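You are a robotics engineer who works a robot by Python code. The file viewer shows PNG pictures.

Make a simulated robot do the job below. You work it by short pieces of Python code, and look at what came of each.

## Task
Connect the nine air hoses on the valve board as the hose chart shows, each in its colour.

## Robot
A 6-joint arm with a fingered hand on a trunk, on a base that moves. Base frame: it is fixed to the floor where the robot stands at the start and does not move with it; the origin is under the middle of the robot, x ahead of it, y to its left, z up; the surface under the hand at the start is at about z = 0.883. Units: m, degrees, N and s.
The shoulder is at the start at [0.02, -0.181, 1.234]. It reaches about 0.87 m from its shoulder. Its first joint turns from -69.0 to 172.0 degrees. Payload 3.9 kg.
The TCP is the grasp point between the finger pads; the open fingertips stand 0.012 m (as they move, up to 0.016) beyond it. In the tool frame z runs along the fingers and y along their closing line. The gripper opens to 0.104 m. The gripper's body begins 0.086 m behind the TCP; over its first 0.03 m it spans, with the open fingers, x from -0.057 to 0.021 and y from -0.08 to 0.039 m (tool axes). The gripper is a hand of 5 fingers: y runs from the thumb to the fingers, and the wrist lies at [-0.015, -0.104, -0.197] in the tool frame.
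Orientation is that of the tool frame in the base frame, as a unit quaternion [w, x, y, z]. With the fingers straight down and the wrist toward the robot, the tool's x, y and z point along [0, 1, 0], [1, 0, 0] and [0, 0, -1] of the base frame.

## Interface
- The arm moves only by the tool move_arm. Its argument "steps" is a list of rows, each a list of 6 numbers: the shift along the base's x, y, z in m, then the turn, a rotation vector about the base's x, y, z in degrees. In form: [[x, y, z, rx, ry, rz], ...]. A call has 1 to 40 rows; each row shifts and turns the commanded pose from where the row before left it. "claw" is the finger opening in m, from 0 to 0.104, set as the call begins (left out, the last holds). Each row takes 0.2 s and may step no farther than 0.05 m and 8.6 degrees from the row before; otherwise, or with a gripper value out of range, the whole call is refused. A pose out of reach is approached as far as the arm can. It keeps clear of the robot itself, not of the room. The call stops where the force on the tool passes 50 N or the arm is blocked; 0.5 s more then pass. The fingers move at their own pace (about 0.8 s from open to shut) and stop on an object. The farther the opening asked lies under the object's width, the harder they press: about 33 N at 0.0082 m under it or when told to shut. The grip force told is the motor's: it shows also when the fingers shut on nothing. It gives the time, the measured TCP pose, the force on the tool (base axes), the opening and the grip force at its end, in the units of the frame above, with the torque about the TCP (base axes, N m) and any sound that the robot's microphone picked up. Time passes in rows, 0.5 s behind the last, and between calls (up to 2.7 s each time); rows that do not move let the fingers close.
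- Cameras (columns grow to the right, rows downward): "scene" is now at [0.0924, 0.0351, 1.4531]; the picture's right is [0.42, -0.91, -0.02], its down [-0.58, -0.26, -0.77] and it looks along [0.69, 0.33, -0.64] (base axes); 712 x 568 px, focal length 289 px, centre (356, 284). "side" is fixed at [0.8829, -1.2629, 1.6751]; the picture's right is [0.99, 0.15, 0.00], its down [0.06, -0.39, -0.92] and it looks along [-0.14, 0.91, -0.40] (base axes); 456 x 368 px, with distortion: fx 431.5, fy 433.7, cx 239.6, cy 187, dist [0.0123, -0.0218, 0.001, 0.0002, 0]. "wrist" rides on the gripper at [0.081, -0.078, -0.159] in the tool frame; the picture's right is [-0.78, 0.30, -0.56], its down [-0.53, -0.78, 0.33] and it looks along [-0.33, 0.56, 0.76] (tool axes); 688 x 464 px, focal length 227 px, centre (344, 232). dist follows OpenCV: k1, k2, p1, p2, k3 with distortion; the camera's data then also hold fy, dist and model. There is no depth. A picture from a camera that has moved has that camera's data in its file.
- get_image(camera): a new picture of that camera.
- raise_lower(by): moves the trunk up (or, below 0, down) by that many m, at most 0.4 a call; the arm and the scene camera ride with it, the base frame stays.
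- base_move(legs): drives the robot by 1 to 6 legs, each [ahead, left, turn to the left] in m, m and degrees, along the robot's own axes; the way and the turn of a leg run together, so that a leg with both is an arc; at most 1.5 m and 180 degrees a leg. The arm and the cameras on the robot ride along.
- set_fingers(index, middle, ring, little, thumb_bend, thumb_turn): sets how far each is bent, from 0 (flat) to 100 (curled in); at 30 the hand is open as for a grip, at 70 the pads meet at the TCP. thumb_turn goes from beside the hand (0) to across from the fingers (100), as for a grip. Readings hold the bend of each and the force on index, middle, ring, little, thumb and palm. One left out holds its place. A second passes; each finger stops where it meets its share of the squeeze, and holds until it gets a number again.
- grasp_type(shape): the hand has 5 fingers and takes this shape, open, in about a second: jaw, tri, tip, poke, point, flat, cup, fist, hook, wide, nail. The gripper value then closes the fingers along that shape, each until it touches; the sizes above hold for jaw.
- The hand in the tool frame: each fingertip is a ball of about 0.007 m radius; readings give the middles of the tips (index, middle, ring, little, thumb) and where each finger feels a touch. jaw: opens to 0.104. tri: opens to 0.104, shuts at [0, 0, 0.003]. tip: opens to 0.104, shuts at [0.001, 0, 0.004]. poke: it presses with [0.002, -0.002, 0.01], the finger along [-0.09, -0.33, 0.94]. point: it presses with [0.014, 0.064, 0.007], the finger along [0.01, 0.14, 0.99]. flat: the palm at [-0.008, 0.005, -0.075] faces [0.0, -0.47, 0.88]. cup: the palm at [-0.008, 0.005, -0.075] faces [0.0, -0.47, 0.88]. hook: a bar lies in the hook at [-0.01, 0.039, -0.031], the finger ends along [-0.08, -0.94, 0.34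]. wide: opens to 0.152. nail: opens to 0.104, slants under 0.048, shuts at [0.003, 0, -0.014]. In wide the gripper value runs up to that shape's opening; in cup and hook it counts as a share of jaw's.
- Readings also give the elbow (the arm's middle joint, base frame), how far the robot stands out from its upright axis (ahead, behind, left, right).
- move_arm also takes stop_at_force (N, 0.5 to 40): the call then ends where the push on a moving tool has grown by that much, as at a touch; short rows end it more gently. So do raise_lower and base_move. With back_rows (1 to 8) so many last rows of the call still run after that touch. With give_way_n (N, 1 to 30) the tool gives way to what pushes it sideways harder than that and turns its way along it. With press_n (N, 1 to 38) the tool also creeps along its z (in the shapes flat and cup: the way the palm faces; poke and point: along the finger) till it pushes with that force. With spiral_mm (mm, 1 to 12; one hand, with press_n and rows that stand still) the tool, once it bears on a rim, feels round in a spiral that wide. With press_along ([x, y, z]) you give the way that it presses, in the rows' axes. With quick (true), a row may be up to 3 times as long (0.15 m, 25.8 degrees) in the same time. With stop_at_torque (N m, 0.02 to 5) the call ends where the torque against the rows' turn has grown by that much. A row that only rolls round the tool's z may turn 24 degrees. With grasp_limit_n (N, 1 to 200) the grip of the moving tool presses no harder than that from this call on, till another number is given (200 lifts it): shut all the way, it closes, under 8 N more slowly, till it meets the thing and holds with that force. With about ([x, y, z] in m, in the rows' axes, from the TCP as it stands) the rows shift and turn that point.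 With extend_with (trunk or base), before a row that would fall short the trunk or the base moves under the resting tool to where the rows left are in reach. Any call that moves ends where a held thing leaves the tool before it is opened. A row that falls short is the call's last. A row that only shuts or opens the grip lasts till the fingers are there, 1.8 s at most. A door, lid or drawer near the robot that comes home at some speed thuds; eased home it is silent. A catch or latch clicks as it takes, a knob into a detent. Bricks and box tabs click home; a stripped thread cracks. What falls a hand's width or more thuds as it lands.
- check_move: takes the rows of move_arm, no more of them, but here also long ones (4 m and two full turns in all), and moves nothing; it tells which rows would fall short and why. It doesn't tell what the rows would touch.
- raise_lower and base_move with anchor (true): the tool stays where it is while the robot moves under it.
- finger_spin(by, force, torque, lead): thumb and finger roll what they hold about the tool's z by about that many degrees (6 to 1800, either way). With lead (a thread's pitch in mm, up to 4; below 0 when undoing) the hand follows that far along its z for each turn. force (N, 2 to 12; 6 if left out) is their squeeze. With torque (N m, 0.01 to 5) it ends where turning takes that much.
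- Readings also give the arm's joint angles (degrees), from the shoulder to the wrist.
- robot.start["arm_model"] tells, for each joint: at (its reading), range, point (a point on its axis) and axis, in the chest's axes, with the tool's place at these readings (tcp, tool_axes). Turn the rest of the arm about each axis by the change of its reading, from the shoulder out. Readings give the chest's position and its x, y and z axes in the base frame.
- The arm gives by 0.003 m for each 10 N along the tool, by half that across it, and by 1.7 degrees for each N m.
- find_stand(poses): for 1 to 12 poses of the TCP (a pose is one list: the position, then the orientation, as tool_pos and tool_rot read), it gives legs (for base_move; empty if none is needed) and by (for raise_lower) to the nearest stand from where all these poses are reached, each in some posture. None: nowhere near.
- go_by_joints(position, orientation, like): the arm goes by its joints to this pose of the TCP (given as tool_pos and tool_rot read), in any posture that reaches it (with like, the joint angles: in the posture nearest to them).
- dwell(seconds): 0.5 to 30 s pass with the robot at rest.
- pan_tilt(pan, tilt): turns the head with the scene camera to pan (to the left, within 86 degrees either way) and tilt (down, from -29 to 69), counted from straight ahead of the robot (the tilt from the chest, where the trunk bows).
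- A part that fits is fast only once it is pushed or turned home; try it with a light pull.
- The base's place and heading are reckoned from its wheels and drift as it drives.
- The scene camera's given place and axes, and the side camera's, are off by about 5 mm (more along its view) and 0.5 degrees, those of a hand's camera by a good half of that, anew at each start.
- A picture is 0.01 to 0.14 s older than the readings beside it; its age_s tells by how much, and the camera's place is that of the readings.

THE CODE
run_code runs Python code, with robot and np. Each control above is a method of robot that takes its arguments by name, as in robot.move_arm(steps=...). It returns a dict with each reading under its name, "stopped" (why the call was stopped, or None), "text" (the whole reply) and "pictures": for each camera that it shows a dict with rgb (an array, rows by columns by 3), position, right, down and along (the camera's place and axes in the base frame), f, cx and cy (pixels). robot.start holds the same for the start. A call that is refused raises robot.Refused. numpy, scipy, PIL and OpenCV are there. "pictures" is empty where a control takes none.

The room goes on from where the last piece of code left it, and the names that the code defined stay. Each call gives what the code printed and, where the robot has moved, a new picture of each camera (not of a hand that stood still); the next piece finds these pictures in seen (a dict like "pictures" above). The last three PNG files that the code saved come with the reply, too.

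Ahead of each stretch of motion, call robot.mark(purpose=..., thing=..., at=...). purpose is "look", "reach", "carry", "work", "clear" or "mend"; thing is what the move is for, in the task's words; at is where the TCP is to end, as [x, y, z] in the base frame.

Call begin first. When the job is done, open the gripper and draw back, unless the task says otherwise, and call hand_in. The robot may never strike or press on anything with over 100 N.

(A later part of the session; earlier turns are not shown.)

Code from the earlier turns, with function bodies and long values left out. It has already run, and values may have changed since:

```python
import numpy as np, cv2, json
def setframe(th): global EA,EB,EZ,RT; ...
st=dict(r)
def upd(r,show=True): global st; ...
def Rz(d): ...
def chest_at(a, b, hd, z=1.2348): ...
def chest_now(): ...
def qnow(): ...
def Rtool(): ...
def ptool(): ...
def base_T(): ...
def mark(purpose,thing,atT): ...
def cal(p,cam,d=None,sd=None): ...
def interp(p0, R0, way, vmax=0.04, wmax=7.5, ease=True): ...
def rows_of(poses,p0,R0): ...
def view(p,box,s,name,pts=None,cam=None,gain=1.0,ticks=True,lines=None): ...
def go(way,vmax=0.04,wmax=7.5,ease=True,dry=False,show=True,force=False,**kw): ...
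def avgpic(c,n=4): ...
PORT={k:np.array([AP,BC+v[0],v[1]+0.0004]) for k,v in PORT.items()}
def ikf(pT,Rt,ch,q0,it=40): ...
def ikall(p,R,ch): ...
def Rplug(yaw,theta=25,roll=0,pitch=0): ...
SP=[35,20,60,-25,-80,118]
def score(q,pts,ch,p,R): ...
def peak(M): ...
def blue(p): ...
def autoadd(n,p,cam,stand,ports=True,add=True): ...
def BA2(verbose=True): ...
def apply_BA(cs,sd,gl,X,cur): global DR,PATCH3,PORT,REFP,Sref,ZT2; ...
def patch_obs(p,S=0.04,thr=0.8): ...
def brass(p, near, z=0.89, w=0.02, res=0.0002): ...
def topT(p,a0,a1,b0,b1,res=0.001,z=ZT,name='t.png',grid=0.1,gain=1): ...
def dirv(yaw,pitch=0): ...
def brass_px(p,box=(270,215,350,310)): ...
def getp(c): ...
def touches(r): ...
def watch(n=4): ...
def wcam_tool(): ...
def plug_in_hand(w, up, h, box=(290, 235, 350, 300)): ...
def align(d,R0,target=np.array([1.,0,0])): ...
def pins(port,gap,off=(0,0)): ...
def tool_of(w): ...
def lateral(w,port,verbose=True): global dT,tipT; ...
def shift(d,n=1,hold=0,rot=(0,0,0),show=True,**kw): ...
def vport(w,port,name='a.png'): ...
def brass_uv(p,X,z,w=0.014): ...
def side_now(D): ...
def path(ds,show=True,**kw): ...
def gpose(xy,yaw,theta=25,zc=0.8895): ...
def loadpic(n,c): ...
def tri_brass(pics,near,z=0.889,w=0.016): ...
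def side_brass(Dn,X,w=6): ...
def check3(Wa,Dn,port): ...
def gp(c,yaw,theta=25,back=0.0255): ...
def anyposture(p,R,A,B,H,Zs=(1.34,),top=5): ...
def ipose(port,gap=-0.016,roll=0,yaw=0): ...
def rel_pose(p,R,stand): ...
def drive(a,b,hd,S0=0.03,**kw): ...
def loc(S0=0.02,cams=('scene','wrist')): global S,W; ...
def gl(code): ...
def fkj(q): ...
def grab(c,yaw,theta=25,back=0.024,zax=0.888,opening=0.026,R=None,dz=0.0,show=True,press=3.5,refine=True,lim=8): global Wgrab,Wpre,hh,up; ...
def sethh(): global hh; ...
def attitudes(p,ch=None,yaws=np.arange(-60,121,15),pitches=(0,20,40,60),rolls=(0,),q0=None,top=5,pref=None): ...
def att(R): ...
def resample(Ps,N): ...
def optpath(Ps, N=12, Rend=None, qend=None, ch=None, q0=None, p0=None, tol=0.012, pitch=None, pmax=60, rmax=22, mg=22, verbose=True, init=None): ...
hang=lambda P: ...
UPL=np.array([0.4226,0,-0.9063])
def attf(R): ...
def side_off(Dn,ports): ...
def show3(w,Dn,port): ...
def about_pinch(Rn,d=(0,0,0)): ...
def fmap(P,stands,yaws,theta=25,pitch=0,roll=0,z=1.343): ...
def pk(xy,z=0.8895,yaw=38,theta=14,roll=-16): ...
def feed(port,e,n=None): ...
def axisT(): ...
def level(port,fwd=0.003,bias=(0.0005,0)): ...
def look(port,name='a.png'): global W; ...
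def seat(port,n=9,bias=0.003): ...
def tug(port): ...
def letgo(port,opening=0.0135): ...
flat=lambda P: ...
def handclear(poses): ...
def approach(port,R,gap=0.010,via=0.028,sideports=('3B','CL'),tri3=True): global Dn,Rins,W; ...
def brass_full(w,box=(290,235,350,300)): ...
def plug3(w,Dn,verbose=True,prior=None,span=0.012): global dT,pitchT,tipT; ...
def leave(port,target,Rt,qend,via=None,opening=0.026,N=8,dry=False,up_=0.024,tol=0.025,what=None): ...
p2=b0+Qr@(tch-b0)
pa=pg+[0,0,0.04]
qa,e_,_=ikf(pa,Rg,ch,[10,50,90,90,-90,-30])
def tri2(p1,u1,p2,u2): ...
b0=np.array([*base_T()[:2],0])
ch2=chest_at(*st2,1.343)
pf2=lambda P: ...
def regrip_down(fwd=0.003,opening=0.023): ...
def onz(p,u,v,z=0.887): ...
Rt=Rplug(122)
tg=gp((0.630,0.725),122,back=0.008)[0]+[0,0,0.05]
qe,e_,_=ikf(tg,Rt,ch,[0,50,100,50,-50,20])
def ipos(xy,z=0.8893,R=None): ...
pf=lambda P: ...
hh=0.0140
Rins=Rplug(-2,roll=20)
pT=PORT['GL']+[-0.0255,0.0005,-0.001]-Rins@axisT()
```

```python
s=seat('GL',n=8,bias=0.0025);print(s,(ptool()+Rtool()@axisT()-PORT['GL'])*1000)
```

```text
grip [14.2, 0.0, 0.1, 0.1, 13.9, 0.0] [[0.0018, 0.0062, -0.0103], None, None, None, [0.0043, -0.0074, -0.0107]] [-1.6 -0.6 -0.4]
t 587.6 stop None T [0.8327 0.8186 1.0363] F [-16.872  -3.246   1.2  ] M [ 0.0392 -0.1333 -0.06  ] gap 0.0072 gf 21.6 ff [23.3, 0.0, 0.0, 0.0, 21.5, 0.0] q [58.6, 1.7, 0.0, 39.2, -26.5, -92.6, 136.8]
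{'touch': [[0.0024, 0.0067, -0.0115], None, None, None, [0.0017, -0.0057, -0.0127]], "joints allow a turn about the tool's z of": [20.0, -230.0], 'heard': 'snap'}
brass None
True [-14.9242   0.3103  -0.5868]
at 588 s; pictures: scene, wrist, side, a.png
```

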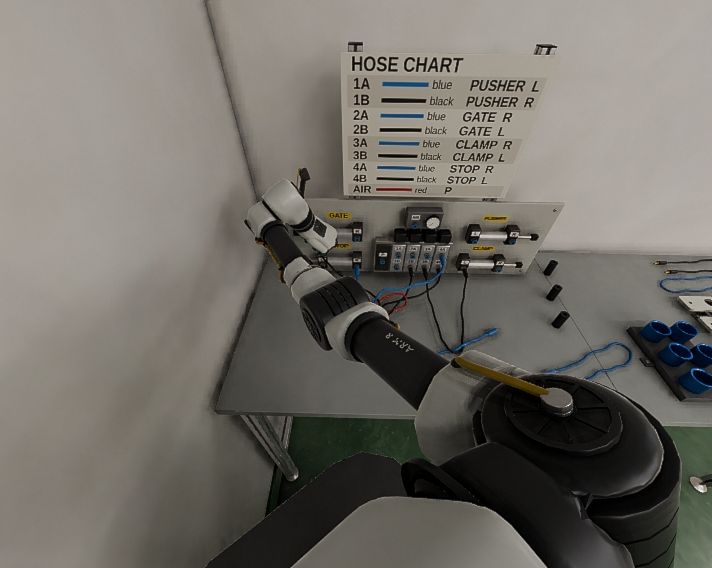

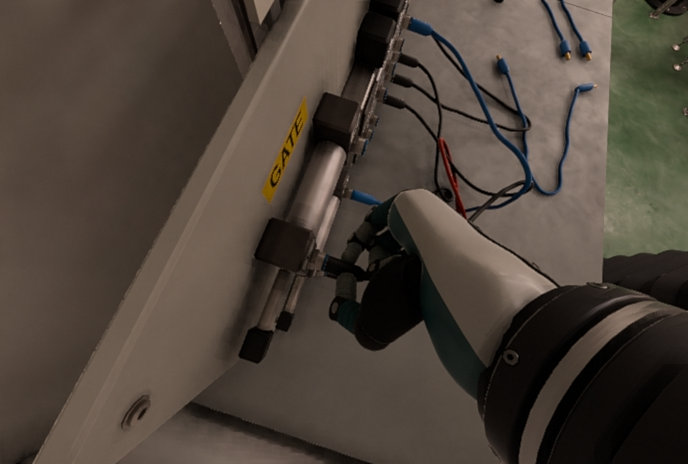

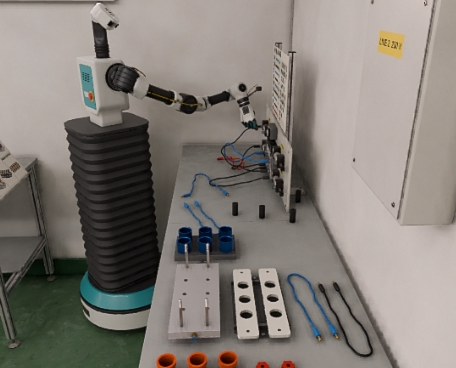

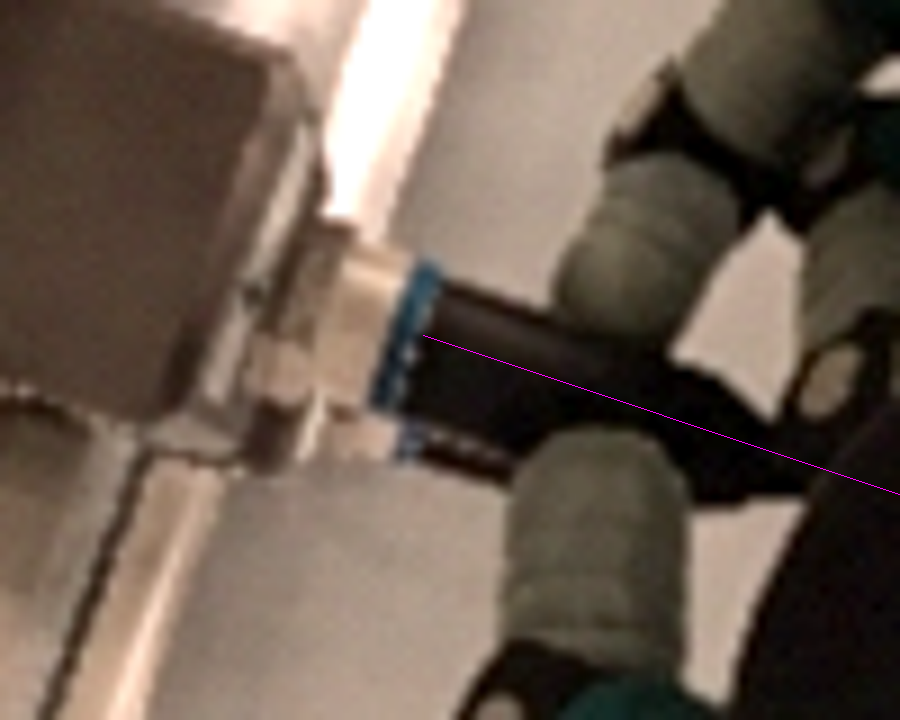

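```python
tug('GL')
S=cal(avgpic('scene',4),'scene');W=cal(avgpic('wrist',3),'wrist')
topT(S,0.40,0.90,-0.15,0.85,0.0008,z=0.886,name='t.png',gain=1.6)
topT(W,0.40,0.90,0.1,0.85,0.0007,z=0.886,name='t2.png',gain=1.6)
```

```text
pull [ 5.1 -0.7 -1.5] back [-0.0121 -0.0016  0.0005]
brass None
at 589 s; pictures: scene, wrist, side, b.png, t.png, t2.png
```

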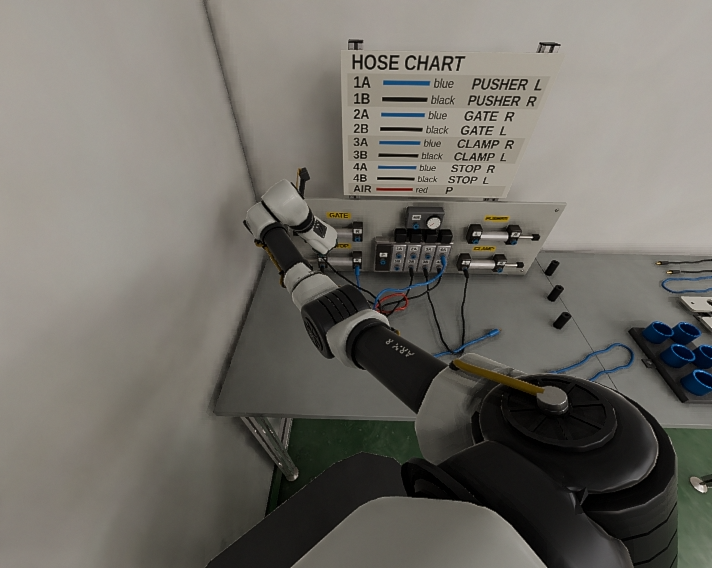

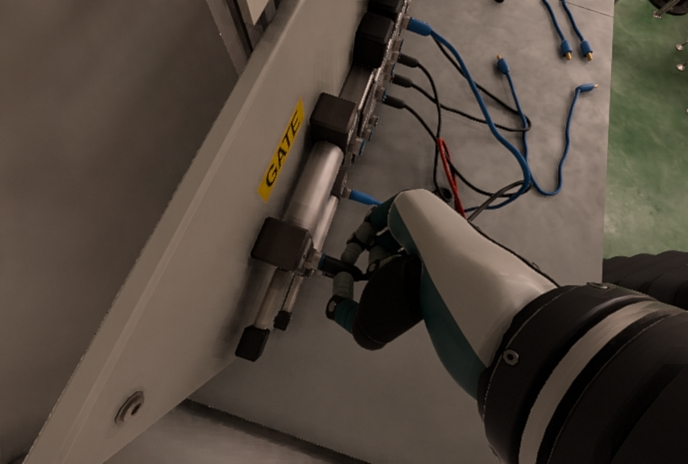

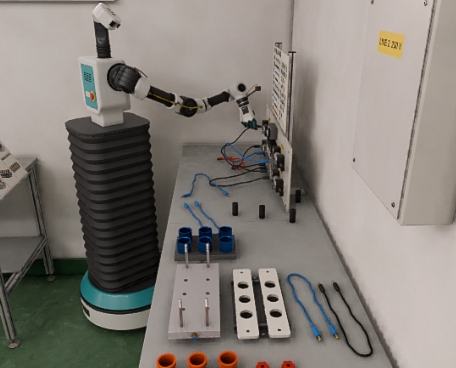

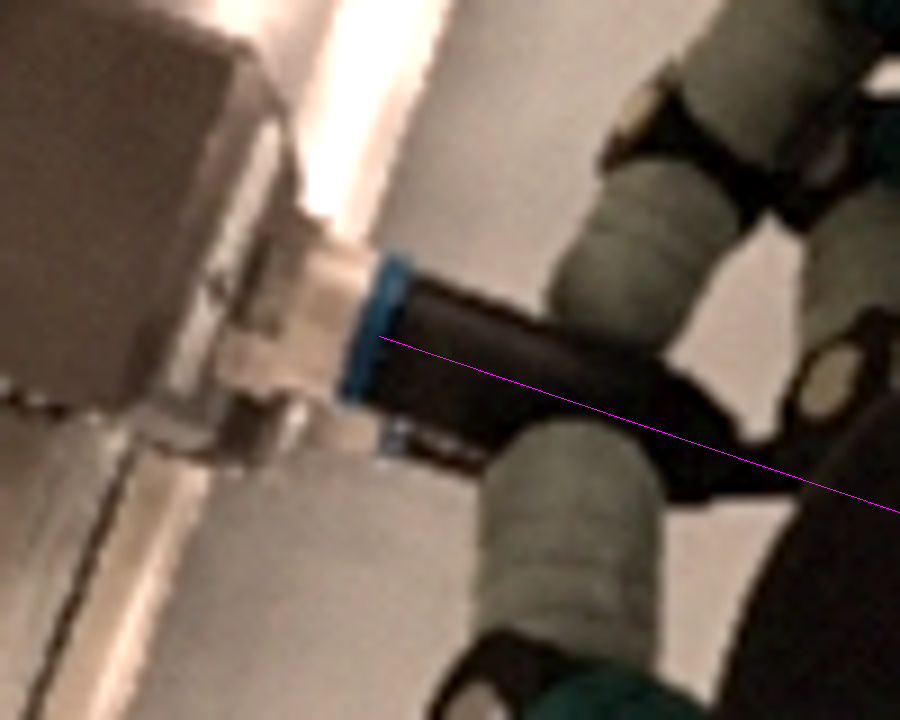

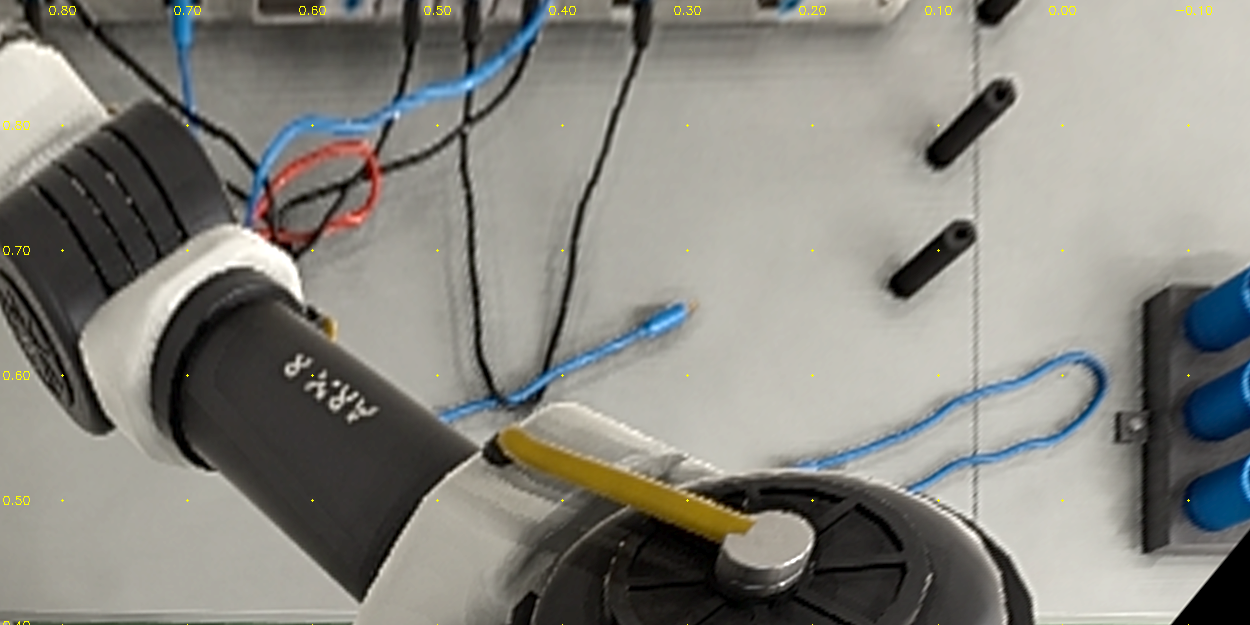

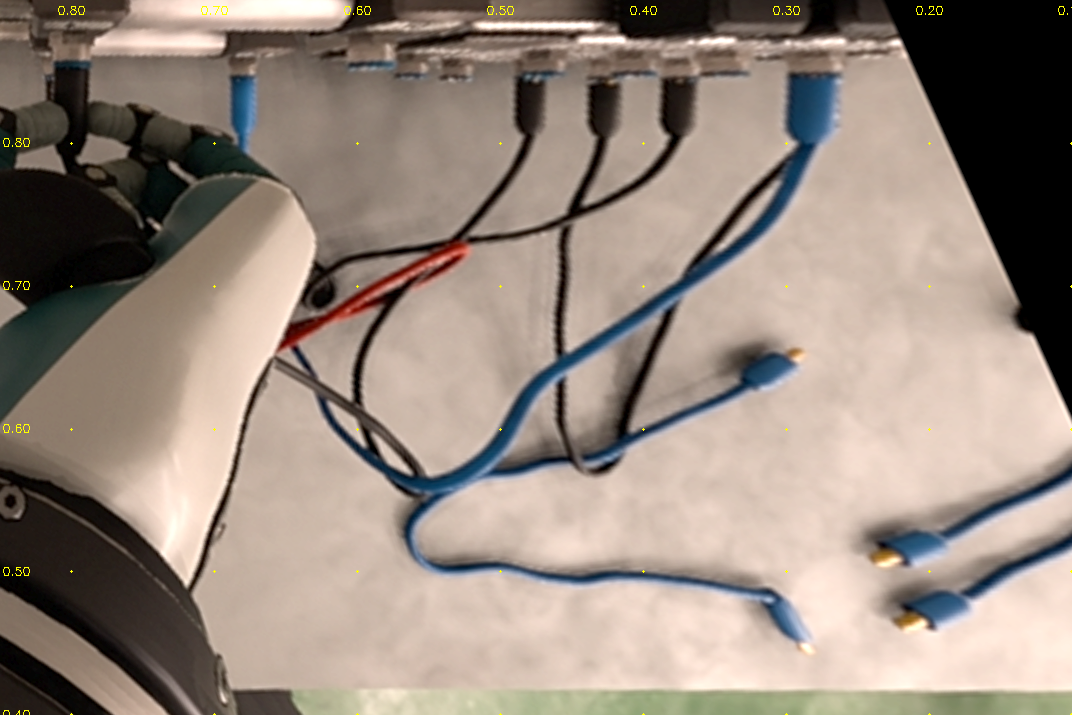

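```python
topT(W,0.42,0.70,0.18,0.38,0.0003,z=0.887,name='t2.png',gain=1.5,grid=0.02)
cF=np.array([0.448,0.288]);cR=np.array([0.651,0.294])
stands=[(0.1,0.5,20),(0.1,0.5,38),(0.12,0.45,38),(0.1,0.4,30),(0.1,0.4,45),(0.05,0.35,45),(0.1,0.3,30),(0.1,0.3,45),(0.1,0.3,60),(0.0,0.4,30),(0.1,0.6,20),(0.1,0.7,20),(0.1,0.7,36)]
fmap([0.467,0.30,0.875],stands,list(range(160,260,10)))
fmap([0.64,0.32,0.875],stands,list(range(-90,10,10)))
```

```text
P [0.467 0.3   0.875] th 25
                     160 170 180 190 200 210 220 230 240 250
(0.1, 0.5, 20.0)      32  34  22  11   1   .   .   .   .   .
(0.1, 0.5, 38.0)       .   .  -7   3  12  20  24  13   3   .
(0.12, 0.45, 38.0)     .   .   1  12  21  29  18   7   .   .
(0.1, 0.4, 30.0)      27  31  34  22  11   1   .   .   .   .
(0.1, 0.4, 45.0)       .   .  -2   8  18  26  25  13   1   .
(0.05, 0.35, 45.0)     9  17  23  30  32  20   9   .   .   .
(0.1, 0.3, 30.0)      27  28  19  10   1   .   .   .   .   .
(0.1, 0.3, 45.0)      20  23  26  30  29  17   6   .   .   .
(0.1, 0.3, 60.0)       .   .   .   .   2  13  22  30  19   7
(0.0, 0.4, 30.0)      42  31  20  11   2   .   .   .   .   .
(0.1, 0.6, 20.0)      19  25  26  15   6   .   .   .   .   .
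(0.1, 0.7, 20.0)      18  22  19  11   4   .   .   .   .   .
(0.1, 0.7, 36.0)       .   .   4   5   6   7   7   8   8   8
P [0.64  0.32  0.875] th 25
                     -90 -80 -70 -60 -50 -40 -30 -20 -10   0
(0.1, 0.5, 20.0)       .   .   .   .   2   3  -6 -12 -12  -9
(0.1, 0.5, 38.0)       .   .   .   .   .   .   .   4  10  16
(0.12, 0.45, 38.0)     .   .   .   .   .   .   .   3   9  15
(0.1, 0.4, 30.0)       .   .   .   .   .   0  -8 -15 -15 -15
(0.1, 0.4, 45.0)       .   .   .   .   .   .   .   .   5  11
(0.05, 0.35, 45.0)     .   .   .   .   .   .   0   4   8  14
(0.1, 0.3, 30.0)       .   .   .   .   .   .   6  -9 -15 -15
(0.1, 0.3, 45.0)       .   .   .   .   .   .   .  -1  -6  -7
(0.1, 0.3, 60.0)       .   .   .   .   .   .   .   .   .   1
(0.0, 0.4, 30.0)       .   .   .   .   .   .  11  19  21  13
(0.1, 0.6, 20.0)       .   .   .   1   4   8  12  18  23  29
(0.1, 0.7, 20.0)       .   .   1   6   8  12  16  22  28  35
(0.1, 0.7, 36.0)       .   .   .   .   .   0   3   6   6   4
at 589 s; pictures: t2.png
```

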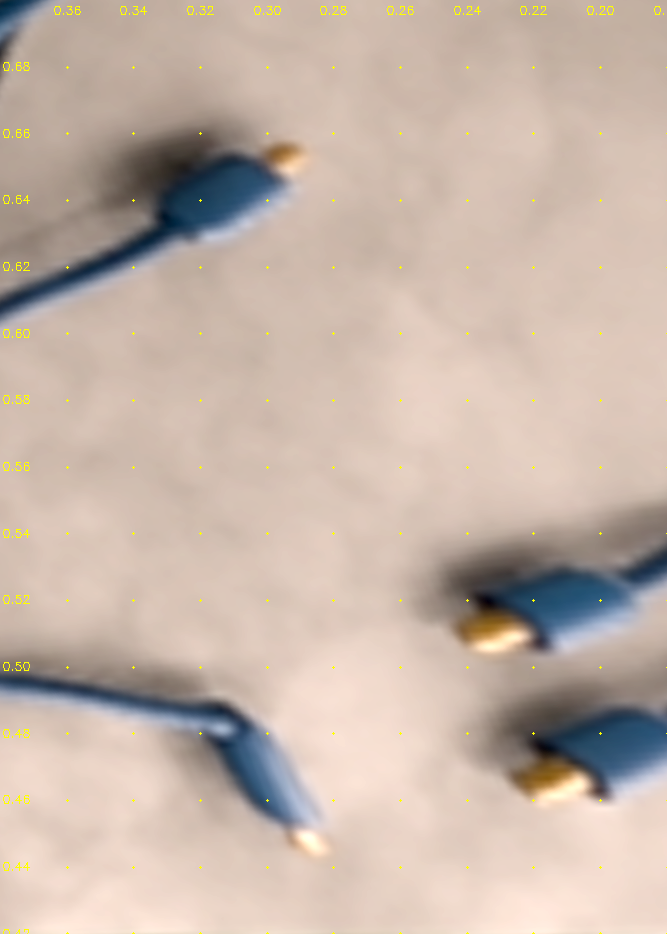

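```python
def sc1(p,R,ch,seeds):
    best=(-99,None)
    for seed in seeds:
        q,e,pts=ikf(p,R,ch,seed)
        if e<2e-3 and q[4]<0:
            s=score(q,pts,ch,np.array(p),R)
            if s>best[0]: best=(s,q)
    return best
def seeds_for(y): return ([20,35,70,0,-85,110-y*0.8],[-20,40,100,60,-60,60-y*0.6],[-40,70,100,130,-80,-70])
its=[('front',*gp(cF,212),212),('3A',*ipose('3A',-0.028,4),0),('3Apre',*ipose('3A',0.03,4),0),('rear',*gp(cR,-60),-60),('CR',*ipose('CR',-0.028,0),0)]
for a_ in (0.06,0.11):
  for b_ in (0.5,0.6,0.66,0.72):
    for h in (15,20,25,30,36):
        ch=chest_at(a_,b_,h,1.343);res=[sc1(p,R,ch,seeds_for(y)) for _,p,R,y in its]
        print(a_,b_,h,[int(r[0]) for r in res],res[0][1].round() if res[0][1] is not None else None,res[3][1].round() if res[3][1] is not None else None)
```

```text
0.06 0.5 15 [-99, -99, -99, -99, -99] None None
0.06 0.5 20 [-99, -99, 0, -99, -99] None None
0.06 0.5 25 [-99, -99, 13, -99, -99] None None
0.06 0.5 30 [3, -99, 22, -99, 4] [   0.   44.   91.   83. -111.  -75.] None
0.06 0.5 36 [17, -4, 21, -99, 17] [-12.  55.  94.  95. -98. -75.] None
0.06 0.6 15 [-99, -99, 14, 1, -99] None [ 48.   7.  21. -28. -99. 170.]
0.06 0.6 20 [-99, -99, 23, 3, -99] None [  40.   11.   35.  -24. -105.  168.]
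0.06 0.6 25 [-99, -99, 27, 3, -99] None [  34.   17.   44.  -18. -110.  169.]
0.06 0.6 30 [9, 8, 24, 1, -5] [  -7.   56.   82.   91. -106.  -88.] [  27.   22.   52.  -11. -113.  170.]
0.06 0.6 36 [24, 21, 19, -99, 12] [-23.  68.  84. 106. -91. -91.] None
0.06 0.66 15 [-99, -99, 22, 0, -99] None [ 48.  12.  20. -27. -96. 166.]
0.06 0.66 20 [-99, -99, 29, 7, -99] None [  39.   17.   34.  -21. -102.  165.]
0.06 0.66 25 [-99, 4, 27, 6, -99] None [  32.   23.   43.  -14. -106.  165.]
0.06 0.66 30 [9, 16, 24, 4, -99] [  -8.   60.   74.   93. -106.  -98.] [  25.   28.   51.   -6. -110.  168.]
0.06 0.66 36 [23, 27, 20, -99, -4] [ -26.   70.   75.  109.  -92. -102.] None
0.06 0.72 15 [-99, -99, 26, -99, -99] None None
0.06 0.72 20 [-99, -99, 32, 8, -99] None [ 41.  22.  28. -19. -96. 162.]
0.06 0.72 25 [-99, 9, 28, 9, -99] None [  32.   28.   39.  -11. -101.  162.]
0.06 0.72 30 [6, 20, 25, 7, -99] [  -5.   60.   61.   89. -109. -110.] [  23.   34.   47.   -2. -105.  165.]
0.06 0.72 36 [17, 30, 21, 1, -99] [ -23.   69.   63.  106.  -97. -112.] [  12.   42.   56.   11. -107.  171.]
0.11 0.5 15 [-99, -99, 7, -99, 8] None None
0.11 0.5 20 [-99, -99, 11, -99, 19] None None
0.11 0.5 25 [1, 7, 16, -99, 27] [  -3.   39.  100.   80. -114.  -72.] None
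0.11 0.5 30 [12, 18, 18, -99, 34] [ -12.   49.  102.   89. -102.  -71.] None
0.11 0.5 36 [30, 22, 14, -99, 31] [-25.  63. 105. 101. -85. -73.] None
0.11 0.6 15 [-99, 8, 16, 3, 6] None [  32.    6.   51.  -28. -112.  165.]
0.11 0.6 20 [-99, 19, 21, 0, 17] None [  27.   11.   58.  -22. -115.  166.]
0.11 0.6 25 [9, 28, 20, -99, 26] [ -11.   54.   93.   90. -106.  -84.] None
0.11 0.6 30 [23, 25, 16, -99, 33] [-23.  65.  94. 102. -92. -86.] None
0.11 0.6 36 [21, 21, 12, -99, 38] [-44.  82.  95. 121. -71. -95.] None
0.11 0.66 15 [-99, 17, 22, 6, -6] None [  30.   13.   51.  -24. -109.  162.]
0.11 0.66 20 [0, 26, 24, 2, 10] [  -2.   50.   82.   82. -115.  -94.] [  25.   18.   58.  -18. -112.  164.]
0.11 0.66 25 [11, 29, 20, -99, 20] [ -14.   60.   85.   94. -104.  -94.] None
0.11 0.66 30 [25, 25, 16, -99, 28] [-28.  71.  86. 107. -90. -97.] None
0.11 0.66 36 [14, 21, 12, -99, 36] [ -52.   86.   85.  130.  -70. -109.] None
0.11 0.72 15 [-99, 22, 28, 10, -99] None [  30.   19.   49.  -20. -105.  159.]
0.11 0.72 20 [-99, 30, 24, 6, -99] None [  23.   24.   56.  -13. -108.  162.]
0.11 0.72 25 [10, 30, 21, 3, 7] [ -13.   62.   75.   93. -105. -104.] [  16.   31.   63.   -4. -111.  166.]
0.11 0.72 30 [22, 26, 17, 0, 17] [ -29.   71.   76.  108.  -92. -107.] [   8.   37.   69.    8. -113.  172.]
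0.11 0.72 36 [15, 23, 15, -99, 26] [ -50.   82.   75.  128.  -78. -117.] None
at 589 s; pictures: none, as the robot has not moved
```

```python
pg,Rg=gp(cF,212);pre,Rpre=ipose('3A',0.03,4)
for stand in ((0.10,0.70,27),):
    ch=chest_at(*stand,1.343);qg=sc1(pg+[0,0,0.02],Rg,ch,seeds_for(212))[1];qpre=ikf(pre,Rpre,ch,SP)[0];print(qg.round(),qpre.round())
    pf=lambda P: float(np.interp(P[2],[0.89,0.97,1.04],[0,10,15]))
    way,Q=optpath([[0.50,0.33,0.98],[0.60,0.40,1.035],[0.72,0.47,1.03],pre],N=18,ch=ch,q0=qg,p0=pg+[0,0,0.02],Rend=Rpre,qend=qpre,pitch=pf,tol=0.02,rmax=25,wp=15)
```

```text
[ -20.   69.   80.  103.  -99. -100.] [ 27.  20.  76. -22. -94. 115.]
[0.477 0.308 0.911] [-159    3    2] [-19  71  78 109 -97 -90] off 0.006 clr 0.34
[0.487 0.317 0.931] [-170    7    3] [-18  73  76 114 -96 -81] off 0.01 clr 0.34
[0.498 0.326 0.95 ] [-178   11    5] [-17  75  75 118 -96 -72] off 0.013 clr 0.35
[0.511 0.337 0.967] [175  13   6] [-14  76  73 121 -97 -64] off 0.017 clr 0.35
[0.528 0.349 0.981] [168  15   6] [-11  75  72 122 -96 -57] off 0.013 clr 0.35
[0.547 0.363 0.994] [163  16   7] [ -7  75  71 122 -96 -50] off 0.011 clr 0.35
[0.565 0.376 1.006] [158  16   8] [ -3  74  71 121 -95 -43] off 0.009 clr 0.35
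[0.583 0.389 1.019] [153  17  10] [  0  73  72 119 -95 -36] off 0.007 clr 0.35
[0.601 0.401 1.029] [148  16  13] [  3  73  73 116 -93 -27] off 0.007 clr 0.34
[0.621 0.413 1.033] [140  15  17] [  6  72  75 111 -90 -17] off 0.003 clr 0.34
[0.642 0.426 1.033] [131  12  21] [  7  70  78 105 -87  -6] off 0.002 clr 0.34
[0.664 0.439 1.033] [120   8  24] [  9  68  82  96 -84   7] off 0.003 clr 0.33
[0.689 0.454 1.033] [106   3  26] [ 10  65  86  85 -82  23] off 0.007 clr 0.32
[0.714 0.468 1.029] [90 -2 25] [ 12  61  90  71 -82  40] off 0.01 clr 0.31
[0.74  0.479 1.02 ] [70 -5 23] [ 14  53  92  53 -84  59] off 0.015 clr 0.28
[0.768 0.484 1.006] [47 -6 19] [ 17  43  92  31 -87  78] off 0.022 clr 0.24
[0.786 0.48  0.989] [23 -5 13] [ 21  32  86   5 -91  97] off 0.02 clr 0.19
[0.788 0.487 0.981] [0 0 4] [ 27  20  76 -22 -94 115] off 0.0 clr 0.14
at 589 s; pictures: none, as the robot has not moved
```

```python
ch=chest_now();tg=np.array([0.545,0.45,1.03]);Rt=Rplug(195);s_,qe=sc1(tg,Rt,ch,seeds_for(195));print(s_,qe.round())
via=[ptool()+[-0.07,-0.02,0.06],np.array([0.69,0.72,1.12]),np.array([0.61,0.60,1.11])]
leave('GL',tg,Rt,qe,via=via,N=16,dry=True,tol=0.03)
```

```text
Traceback (most recent call last):
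  File "code243", line 1, in <module>
    ch=chest_now();tg=np.array([0.545,0.45,1.03]);Rt=Rplug(195);s_,qe=sc1(tg,Rt,ch,seeds_for(195));print(s_,qe.round())
                                                                                                            ^^^^^^^^
AttributeError: 'NoneType' object has no attribute 'round'
at 589 s; pictures: none, as the robot has not moved
```

```python
tg=np.array([0.60,0.62,1.10]);Rt=Rplug(155);s_,qe=sc1(tg,Rt,ch,seeds_for(155));print(s_,qe)
via=[ptool()+[-0.07,-0.015,0.055],np.array([0.69,0.73,1.115])]
leave('GL',tg,Rt,qe,via=via,N=14,dry=True,tol=0.03)
ch2=chest_at(0.10,0.70,27,1.343);b0=np.array([*base_T()[:2],0]);p2=np.array([0.10,0.70,0])+Rz(27-base_T()[2])@(tg-b0);print(p2)
pa=pg+[0,0,0.04];qa=sc1(pa,Rg,ch2,seeds_for(212))[1]
way,Q=optpath([[0.52,0.40,1.05],pa+[0.005,0.01,0.04],pa],N=10,ch=ch2,q0=qe,p0=p2,Rend=Rg,qend=qa,pitch=lambda P:0,tol=0.02,rmax=25)
```

```text
-99 None
Traceback (most recent call last):
  File "code244", line 3, in <module>
    leave('GL',tg,Rt,qe,via=via,N=14,dry=True,tol=0.03)
    ~~~~~^^^^^^^^^^^^^^^^^^^^^^^^^^^^^^^^^^^^^^^^^^^^^^
  File "code169", line 5, in leave
    way,Qp=optpath(list(via)+[target],N=N,q0=q2_,Rend=Rt,qend=qend,pitch=lambda P:0,tol=tol,rmax=25,verbose=dry)
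           ~~~~~~~^^^^^^^^^^^^^^^^^^^^^^^^^^^^^^^^^^^^^^^^^^^^^^^^^^^^^^^^^^^^^^^^^^^^^^^^^^^^^^^^^^^^^^^^^^^^^^
RuntimeError: end not reachable 0.190
at 589 s; pictures: none, as the robot has not moved
```

```python
print(base_T(),chest_now()[0])
for P in ([0.60,0.62,1.10],[0.58,0.55,1.08],[0.545,0.45,1.03]):
    for y in (130,155,175,195):
        print(P,y,[(q.round().astype(int).tolist(),round(score(q,pts,ch,np.array(P),Rplug(y,pitch=pi_)))) for pi_ in (0,20) for q,pts in ikall(np.array(P),Rplug(y,pitch=pi_),ch) if q[4]<0])
```

```text
(np.float64(0.09719651073995014), np.float64(0.7070386387648513), np.float64(36.414792839802985)) [0.0796 0.686  1.3407]
[0.6, 0.62, 1.1] 130 []
[0.6, 0.62, 1.1] 155 [([-12, 92, 96, 148, -63, -28], 16)]
[0.6, 0.62, 1.1] 175 [([1, 83, 105, 123, -74, -30], 39), ([18, 62, 88, 119, -103, -18], 12)]
[0.6, 0.62, 1.1] 195 [([21, 60, 98, 109, -108, -35], 7)]
[0.58, 0.55, 1.08] 130 []
[0.58, 0.55, 1.08] 155 []
[0.58, 0.55, 1.08] 175 [([0, 78, 87, 134, -93, -35], 22)]
[0.58, 0.55, 1.08] 195 [([-4, 86, 98, 129, -87, -54], 28), ([-29, 113, 93, 157, -71, -77], 7)]
[0.545, 0.45, 1.03] 130 []
[0.545, 0.45, 1.03] 155 []
[0.545, 0.45, 1.03] 175 []
[0.545, 0.45, 1.03] 195 [([-6, 75, 80, 125, -110, -57], 5)]
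at 589 s; pictures: none, as the robot has not moved
```

```python
tg=np.array([0.725,0.78,1.10]);Rt=Rplug(45,roll=15);qe=ikf(tg,Rt,ch,SP)[0];print(qe.round())
via=[ptool()+[-0.045,-0.008,0.05]]
leave('GL',tg,Rt,qe,via=via,N=6,dry=True,tol=0.03)
ch2=chest_at(0.10,0.70,27,1.343);b0=np.array([*base_T()[:2],0]);p2=np.array([0.10,0.70,0])+Rz(27-base_T()[2])@(tg-b0);print(p2)
pa=pg+[0,0,0.04];qa=sc1(pa,Rg,ch2,seeds_for(212))[1]
way,Q=optpath([[0.66,0.56,1.10],[0.55,0.40,1.03],pa+[0.01,0.015,0.04],pa],N=16,ch=ch2,q0=qe,p0=p2,Rend=Rg,qend=qa,pitch=lambda P:0,tol=0.02,rmax=25)
```

```text
[  34.    6.  100.  -15. -109.   82.]
[0.814 0.821 1.068] [11  3 16] [ 50   0  59 -30 -96 121] off 0.012 clr 0.13
[0.802 0.817 1.075] [22  5 13] [ 45   0  69 -31 -95 109] off 0.016 clr 0.11
[0.788 0.81  1.082] [30  5 10] [ 41   0  79 -31 -95  99] off 0.017 clr 0.1
[0.772 0.801 1.087] [37  5 10] [ 37   2  87 -27 -96  92] off 0.016 clr 0.09
[0.753 0.792 1.093] [41  3 11] [  35    3   94  -22 -101   86] off 0.012 clr 0.09
[0.725 0.78  1.1  ] [45  0 15] [  34    6  100  -15 -109   82] off 0.0 clr 0.09
rows 10 err 0.0 qmin [  34.    0.   45.  -31. -109.   82.] qmax [ 57.   6. 100. -15. -95. 136.] qend [  34.    6.  100.  -15. -109.   82.] step 9.0 elbow minz 1.086 wrist max a,b 0.729 0.862
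    hand a<=0.832 (end 0.766) z>=1.041 b<=0.865 | cam a<=0.847
[0.7313 0.6693 1.1   ]
[0.734 0.644 1.095] [60  1 11] [  26   20  109   10 -101   69] off 0.021 clr 0.14
[0.712 0.622 1.095] [82 -2 10] [ 21  35 113  33 -96  57] off 0.018 clr 0.21
[0.686 0.597 1.096] [100  -5  13] [ 19  47 113  54 -93  45] off 0.013 clr 0.26
[0.664 0.569 1.095] [114  -6  17] [ 17  56 110  70 -92  32] off 0.01 clr 0.29
[0.645 0.539 1.089] [127  -4  20] [ 15  63 107  82 -91  19] off 0.003 clr 0.31
[0.627 0.513 1.079] [140  -2  20] [ 12  67 103  91 -91   5] off 0.002 clr 0.33
[0.61  0.488 1.068] [151   0  20] [  9  70 100  98 -92  -9] off 0.002 clr 0.33
[0.595 0.464 1.055] [161   2  18] [  6  72  97 103 -94 -22] off 0.005 clr 0.34
[0.58  0.441 1.041] [170   3  16] [  2  73  95 107 -95 -34] off 0.009 clr 0.35
[0.565 0.418 1.026] [178   4  13] [ -1  75  92 109 -96 -44] off 0.013 clr 0.35
[0.549 0.396 1.008] [-176    5   11] [ -6  76  90 111 -97 -54] off 0.016 clr 0.35
[0.531 0.375 0.989] [-170    5    9] [-10  76  88 112 -97 -64] off 0.017 clr 0.35
[0.513 0.354 0.97 ] [-165    5    6] [-14  76  86 113 -97 -73] off 0.017 clr 0.35
[0.495 0.333 0.951] [-160    5    4] [-18  76  85 112 -97 -82] off 0.018 clr 0.35
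[0.479 0.315 0.932] [-154    3    2] [-22  76  84 111 -96 -91] off 0.014 clr 0.35
[0.466 0.3   0.915] [-148    0    0] [ -25   75   83  110  -95 -100] off 0.0 clr 0.35
at 589 s; pictures: scene, wrist, side
```

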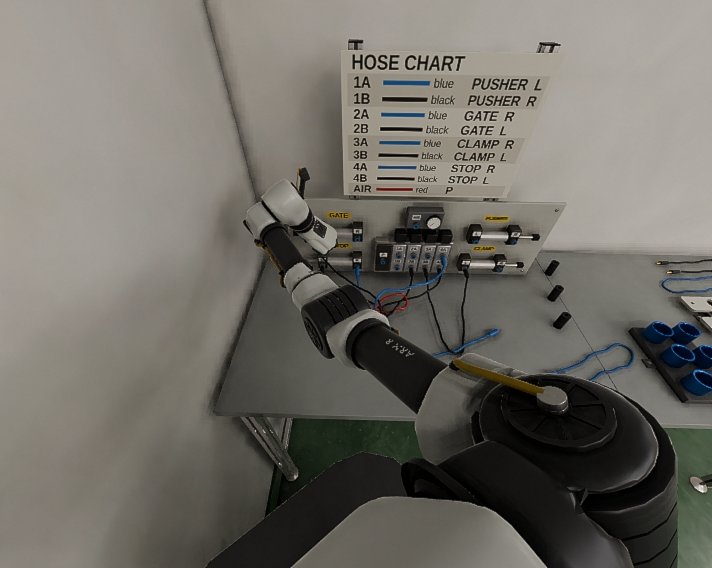

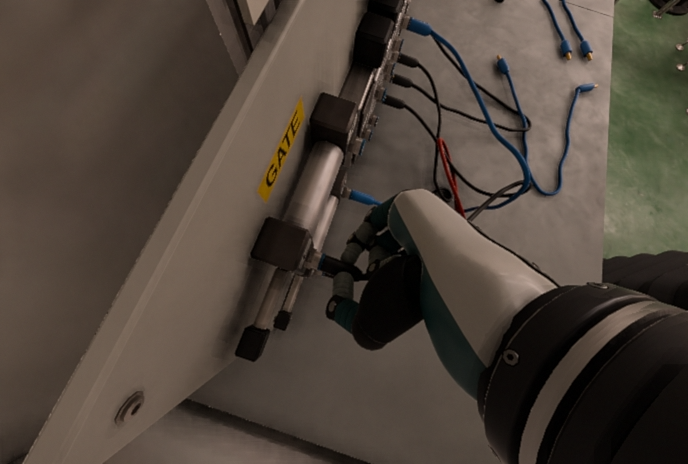

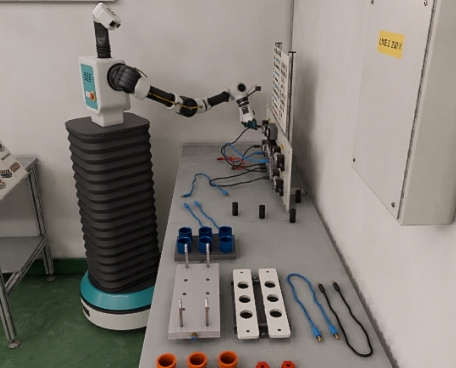

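```python
def leave(port,target,Rt,qend,via=None,opening=0.026,N=8,dry=False,up_=0.024,tol=0.025,what=None,o0=0.0135):
    pA=ptool();RA=Rtool();p2=pA+[-0.010,0,0]+RA@UPL*up_;q2_,e_,_=ikf(p2,RA,chest_now(),qnow())
    via=[p2+[-0.06,0,0.03]] if via is None else via
    way,Qp=optpath(list(via)+[target],N=N,q0=q2_,Rend=Rt,qend=qend,pitch=lambda P:0,tol=tol,rmax=25,verbose=dry)
    way=[(p2,RA,0.02)]+way;good=go(way,dry=True)
    if dry or not good: return False
    letgo(port,o0)
    if what: mark('reach',what[0],what[1])
    poses=interp(ptool(),Rtool(),way,vmax=0.04,wmax=8);rows=rows_of(poses,ptool(),Rtool())
    upd(robot.move_arm(steps=rows[:3]),False);upd(robot.move_arm(steps=rows[3:],claw=opening));return True
if leave('GL',tg,Rt,qe,via=via,N=6,tol=0.03,o0=0.018,what=('blue hose for 3A',pg)):
    drive(0.102,0.70,27,S0=0.02)
    topT(W,0.40,0.90,0.1,0.98,0.0007,z=0.886,name='t2.png',gain=1.6)
```

```text
rows 10 err 0.0 qmin [  34.    0.   45.  -31. -109.   82.] qmax [ 56.   6. 100. -15. -95. 136.] qend [  34.    6.  100.  -15. -109.   82.] step 9.0 elbow minz 1.086 wrist max a,b 0.729 0.86
    hand a<=0.832 (end 0.766) z>=1.041 b<=0.862 | cam a<=0.847
open 0.0162 [0.2, 0.0, 0.0, 0.1, 0.0, 0.0] [-0.  -0.5  0.2]
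t 592.6 stop None T [0.7263 0.777  1.1013] F [-0.3872 -0.3163  0.5   ] M [ 0.0194 -0.0048  0.01  ] gap 0.0263 gf 0.1 ff [0.0, 0.0, 0.0, 0.0, 0.0, 0.1] q [34.3, 6.1, 0.0, 100.8, -15.0, -109.0, 82.5]
{"joints allow a turn about the tool's z of": [10.0, -200.0]}
t 594.2 stop None T [0.7344 0.6656 1.1018] F [0.024  0.0971 0.4   ] M [0.0242 0.0146 0.01  ] gap 0.0263 gf 0.1 ff [0.1, 0.0, 0.1, 0.0, 0.0, 0.0] q [34.4, 6.2, 0.0, 100.7, -14.9, -109.1, 82.5]
drift [-24.1   0.3] -1.76 n 35 rms 0.46 base [ 0.1    0.701 26.936]
at 594 s; pictures: scene, wrist, side, t2.png
```

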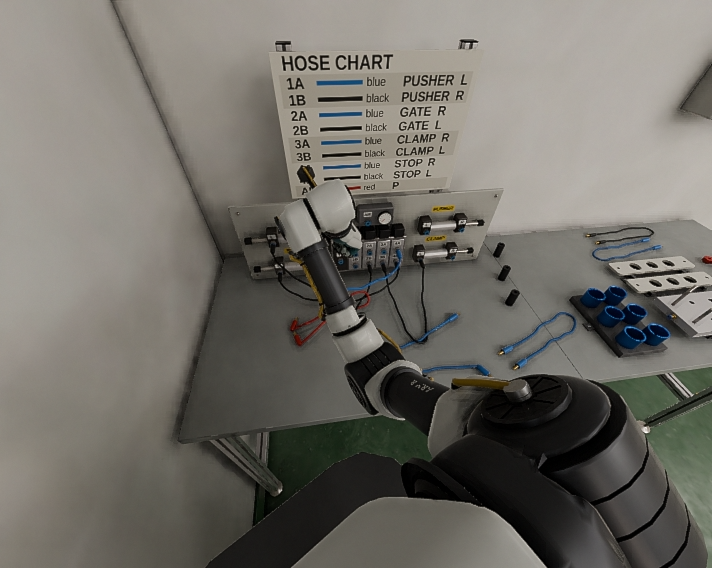

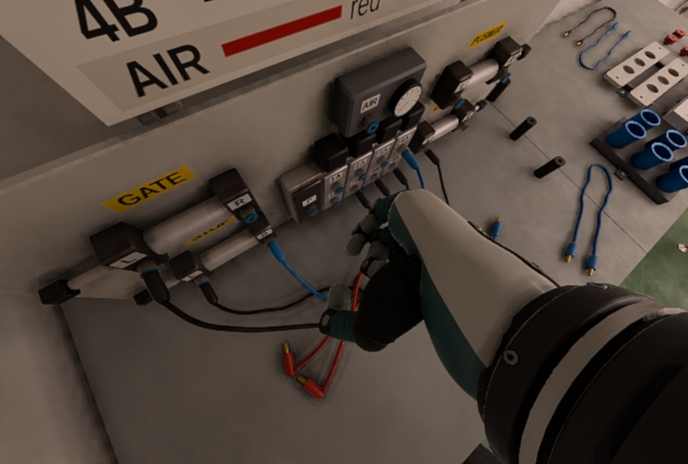

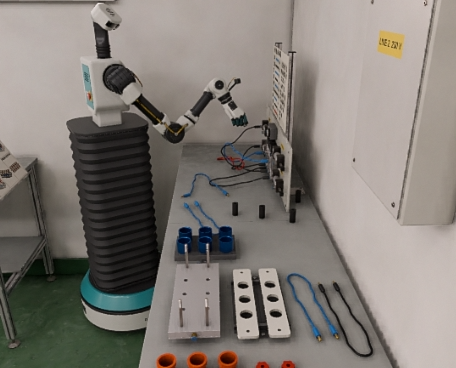

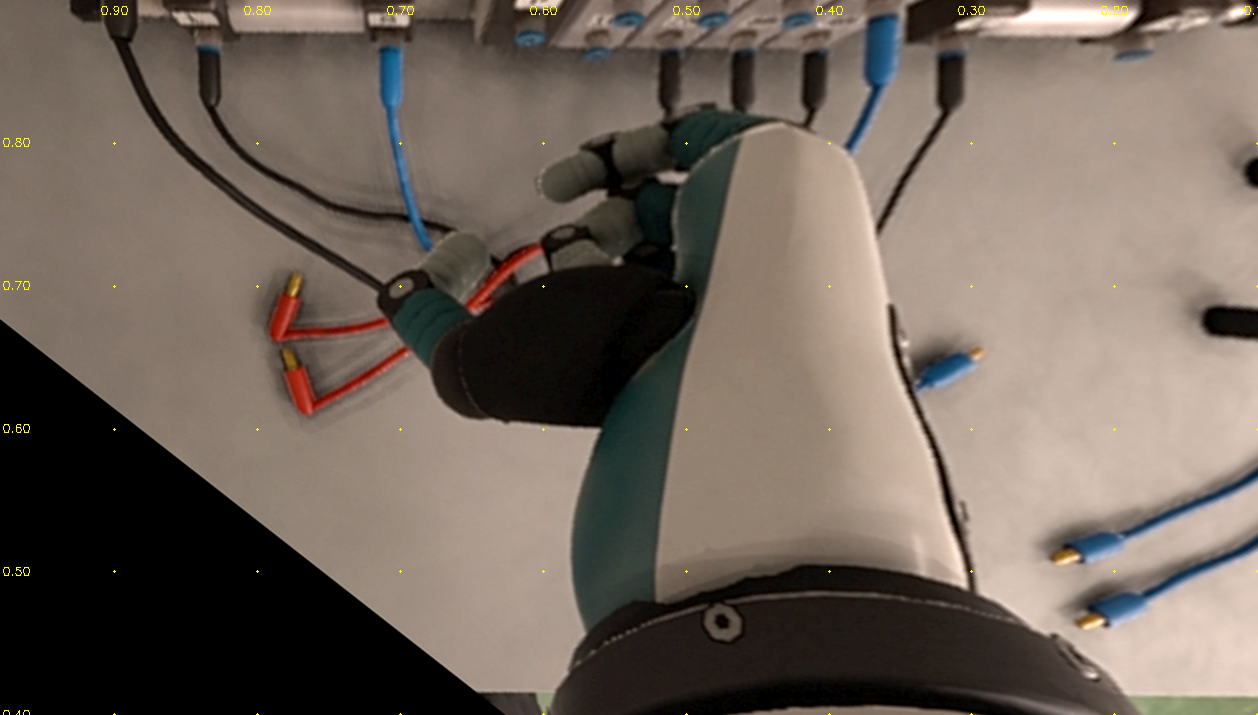

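```python
ch=chest_now();qa=sc1(pa,Rg,ch,seeds_for(212))[1]
way,Q=optpath([[0.66,0.56,1.10],[0.55,0.40,1.03],pa+[0.01,0.015,0.04],pa],N=16,Rend=Rg,qend=qa,pitch=lambda P:0,tol=0.02,rmax=25,verbose=False)
go(way,wmax=8.4)
W=cal(avgpic('wrist',2),'wrist');S=cal(avgpic('scene',3),'scene');c,ang,sz=brass(W,cF,z=0.887,w=0.018);print(c,ang,sz)
topT(W,0.40,0.56,0.20,0.38,0.0002,z=0.887,name='t2.png',gain=1.6,grid=0.02)
view(S,(240,210,480,400),5,'a.png',gain=1.5)
```

```text
rows 24 err 0.0 qmin [ -23.    8.   83.  -12. -108.  -99.] qmax [ 34.  76. 113. 112. -91.  81.] qend [-23.  75.  83. 109. -97. -99.] step 12.0 elbow minz 1.078 wrist max a,b 0.675 0.649
    hand a<=0.786 (end 0.576) z>=0.925 b<=0.698 | cam a<=0.732
t 600.0 stop None T [0.4667 0.3026 0.9166] F [-0.1217  0.3394  0.2   ] M [-0.0218 -0.0049  0.01  ] gap 0.0263 gf 0.1 ff [0.0, 0.0, 0.0, 0.1, 0.0, 0.0] q [-25.2, 76.9, 0.0, 84.4, 111.2, -94.3, -98.8]
{"joints allow a turn about the tool's z of": [10.0, -10.0]}
[0.4551 0.2968] 32.066341037111926 [0.0062 0.0124]
at 600 s; pictures: scene, wrist, side, t2.png, a.png
```

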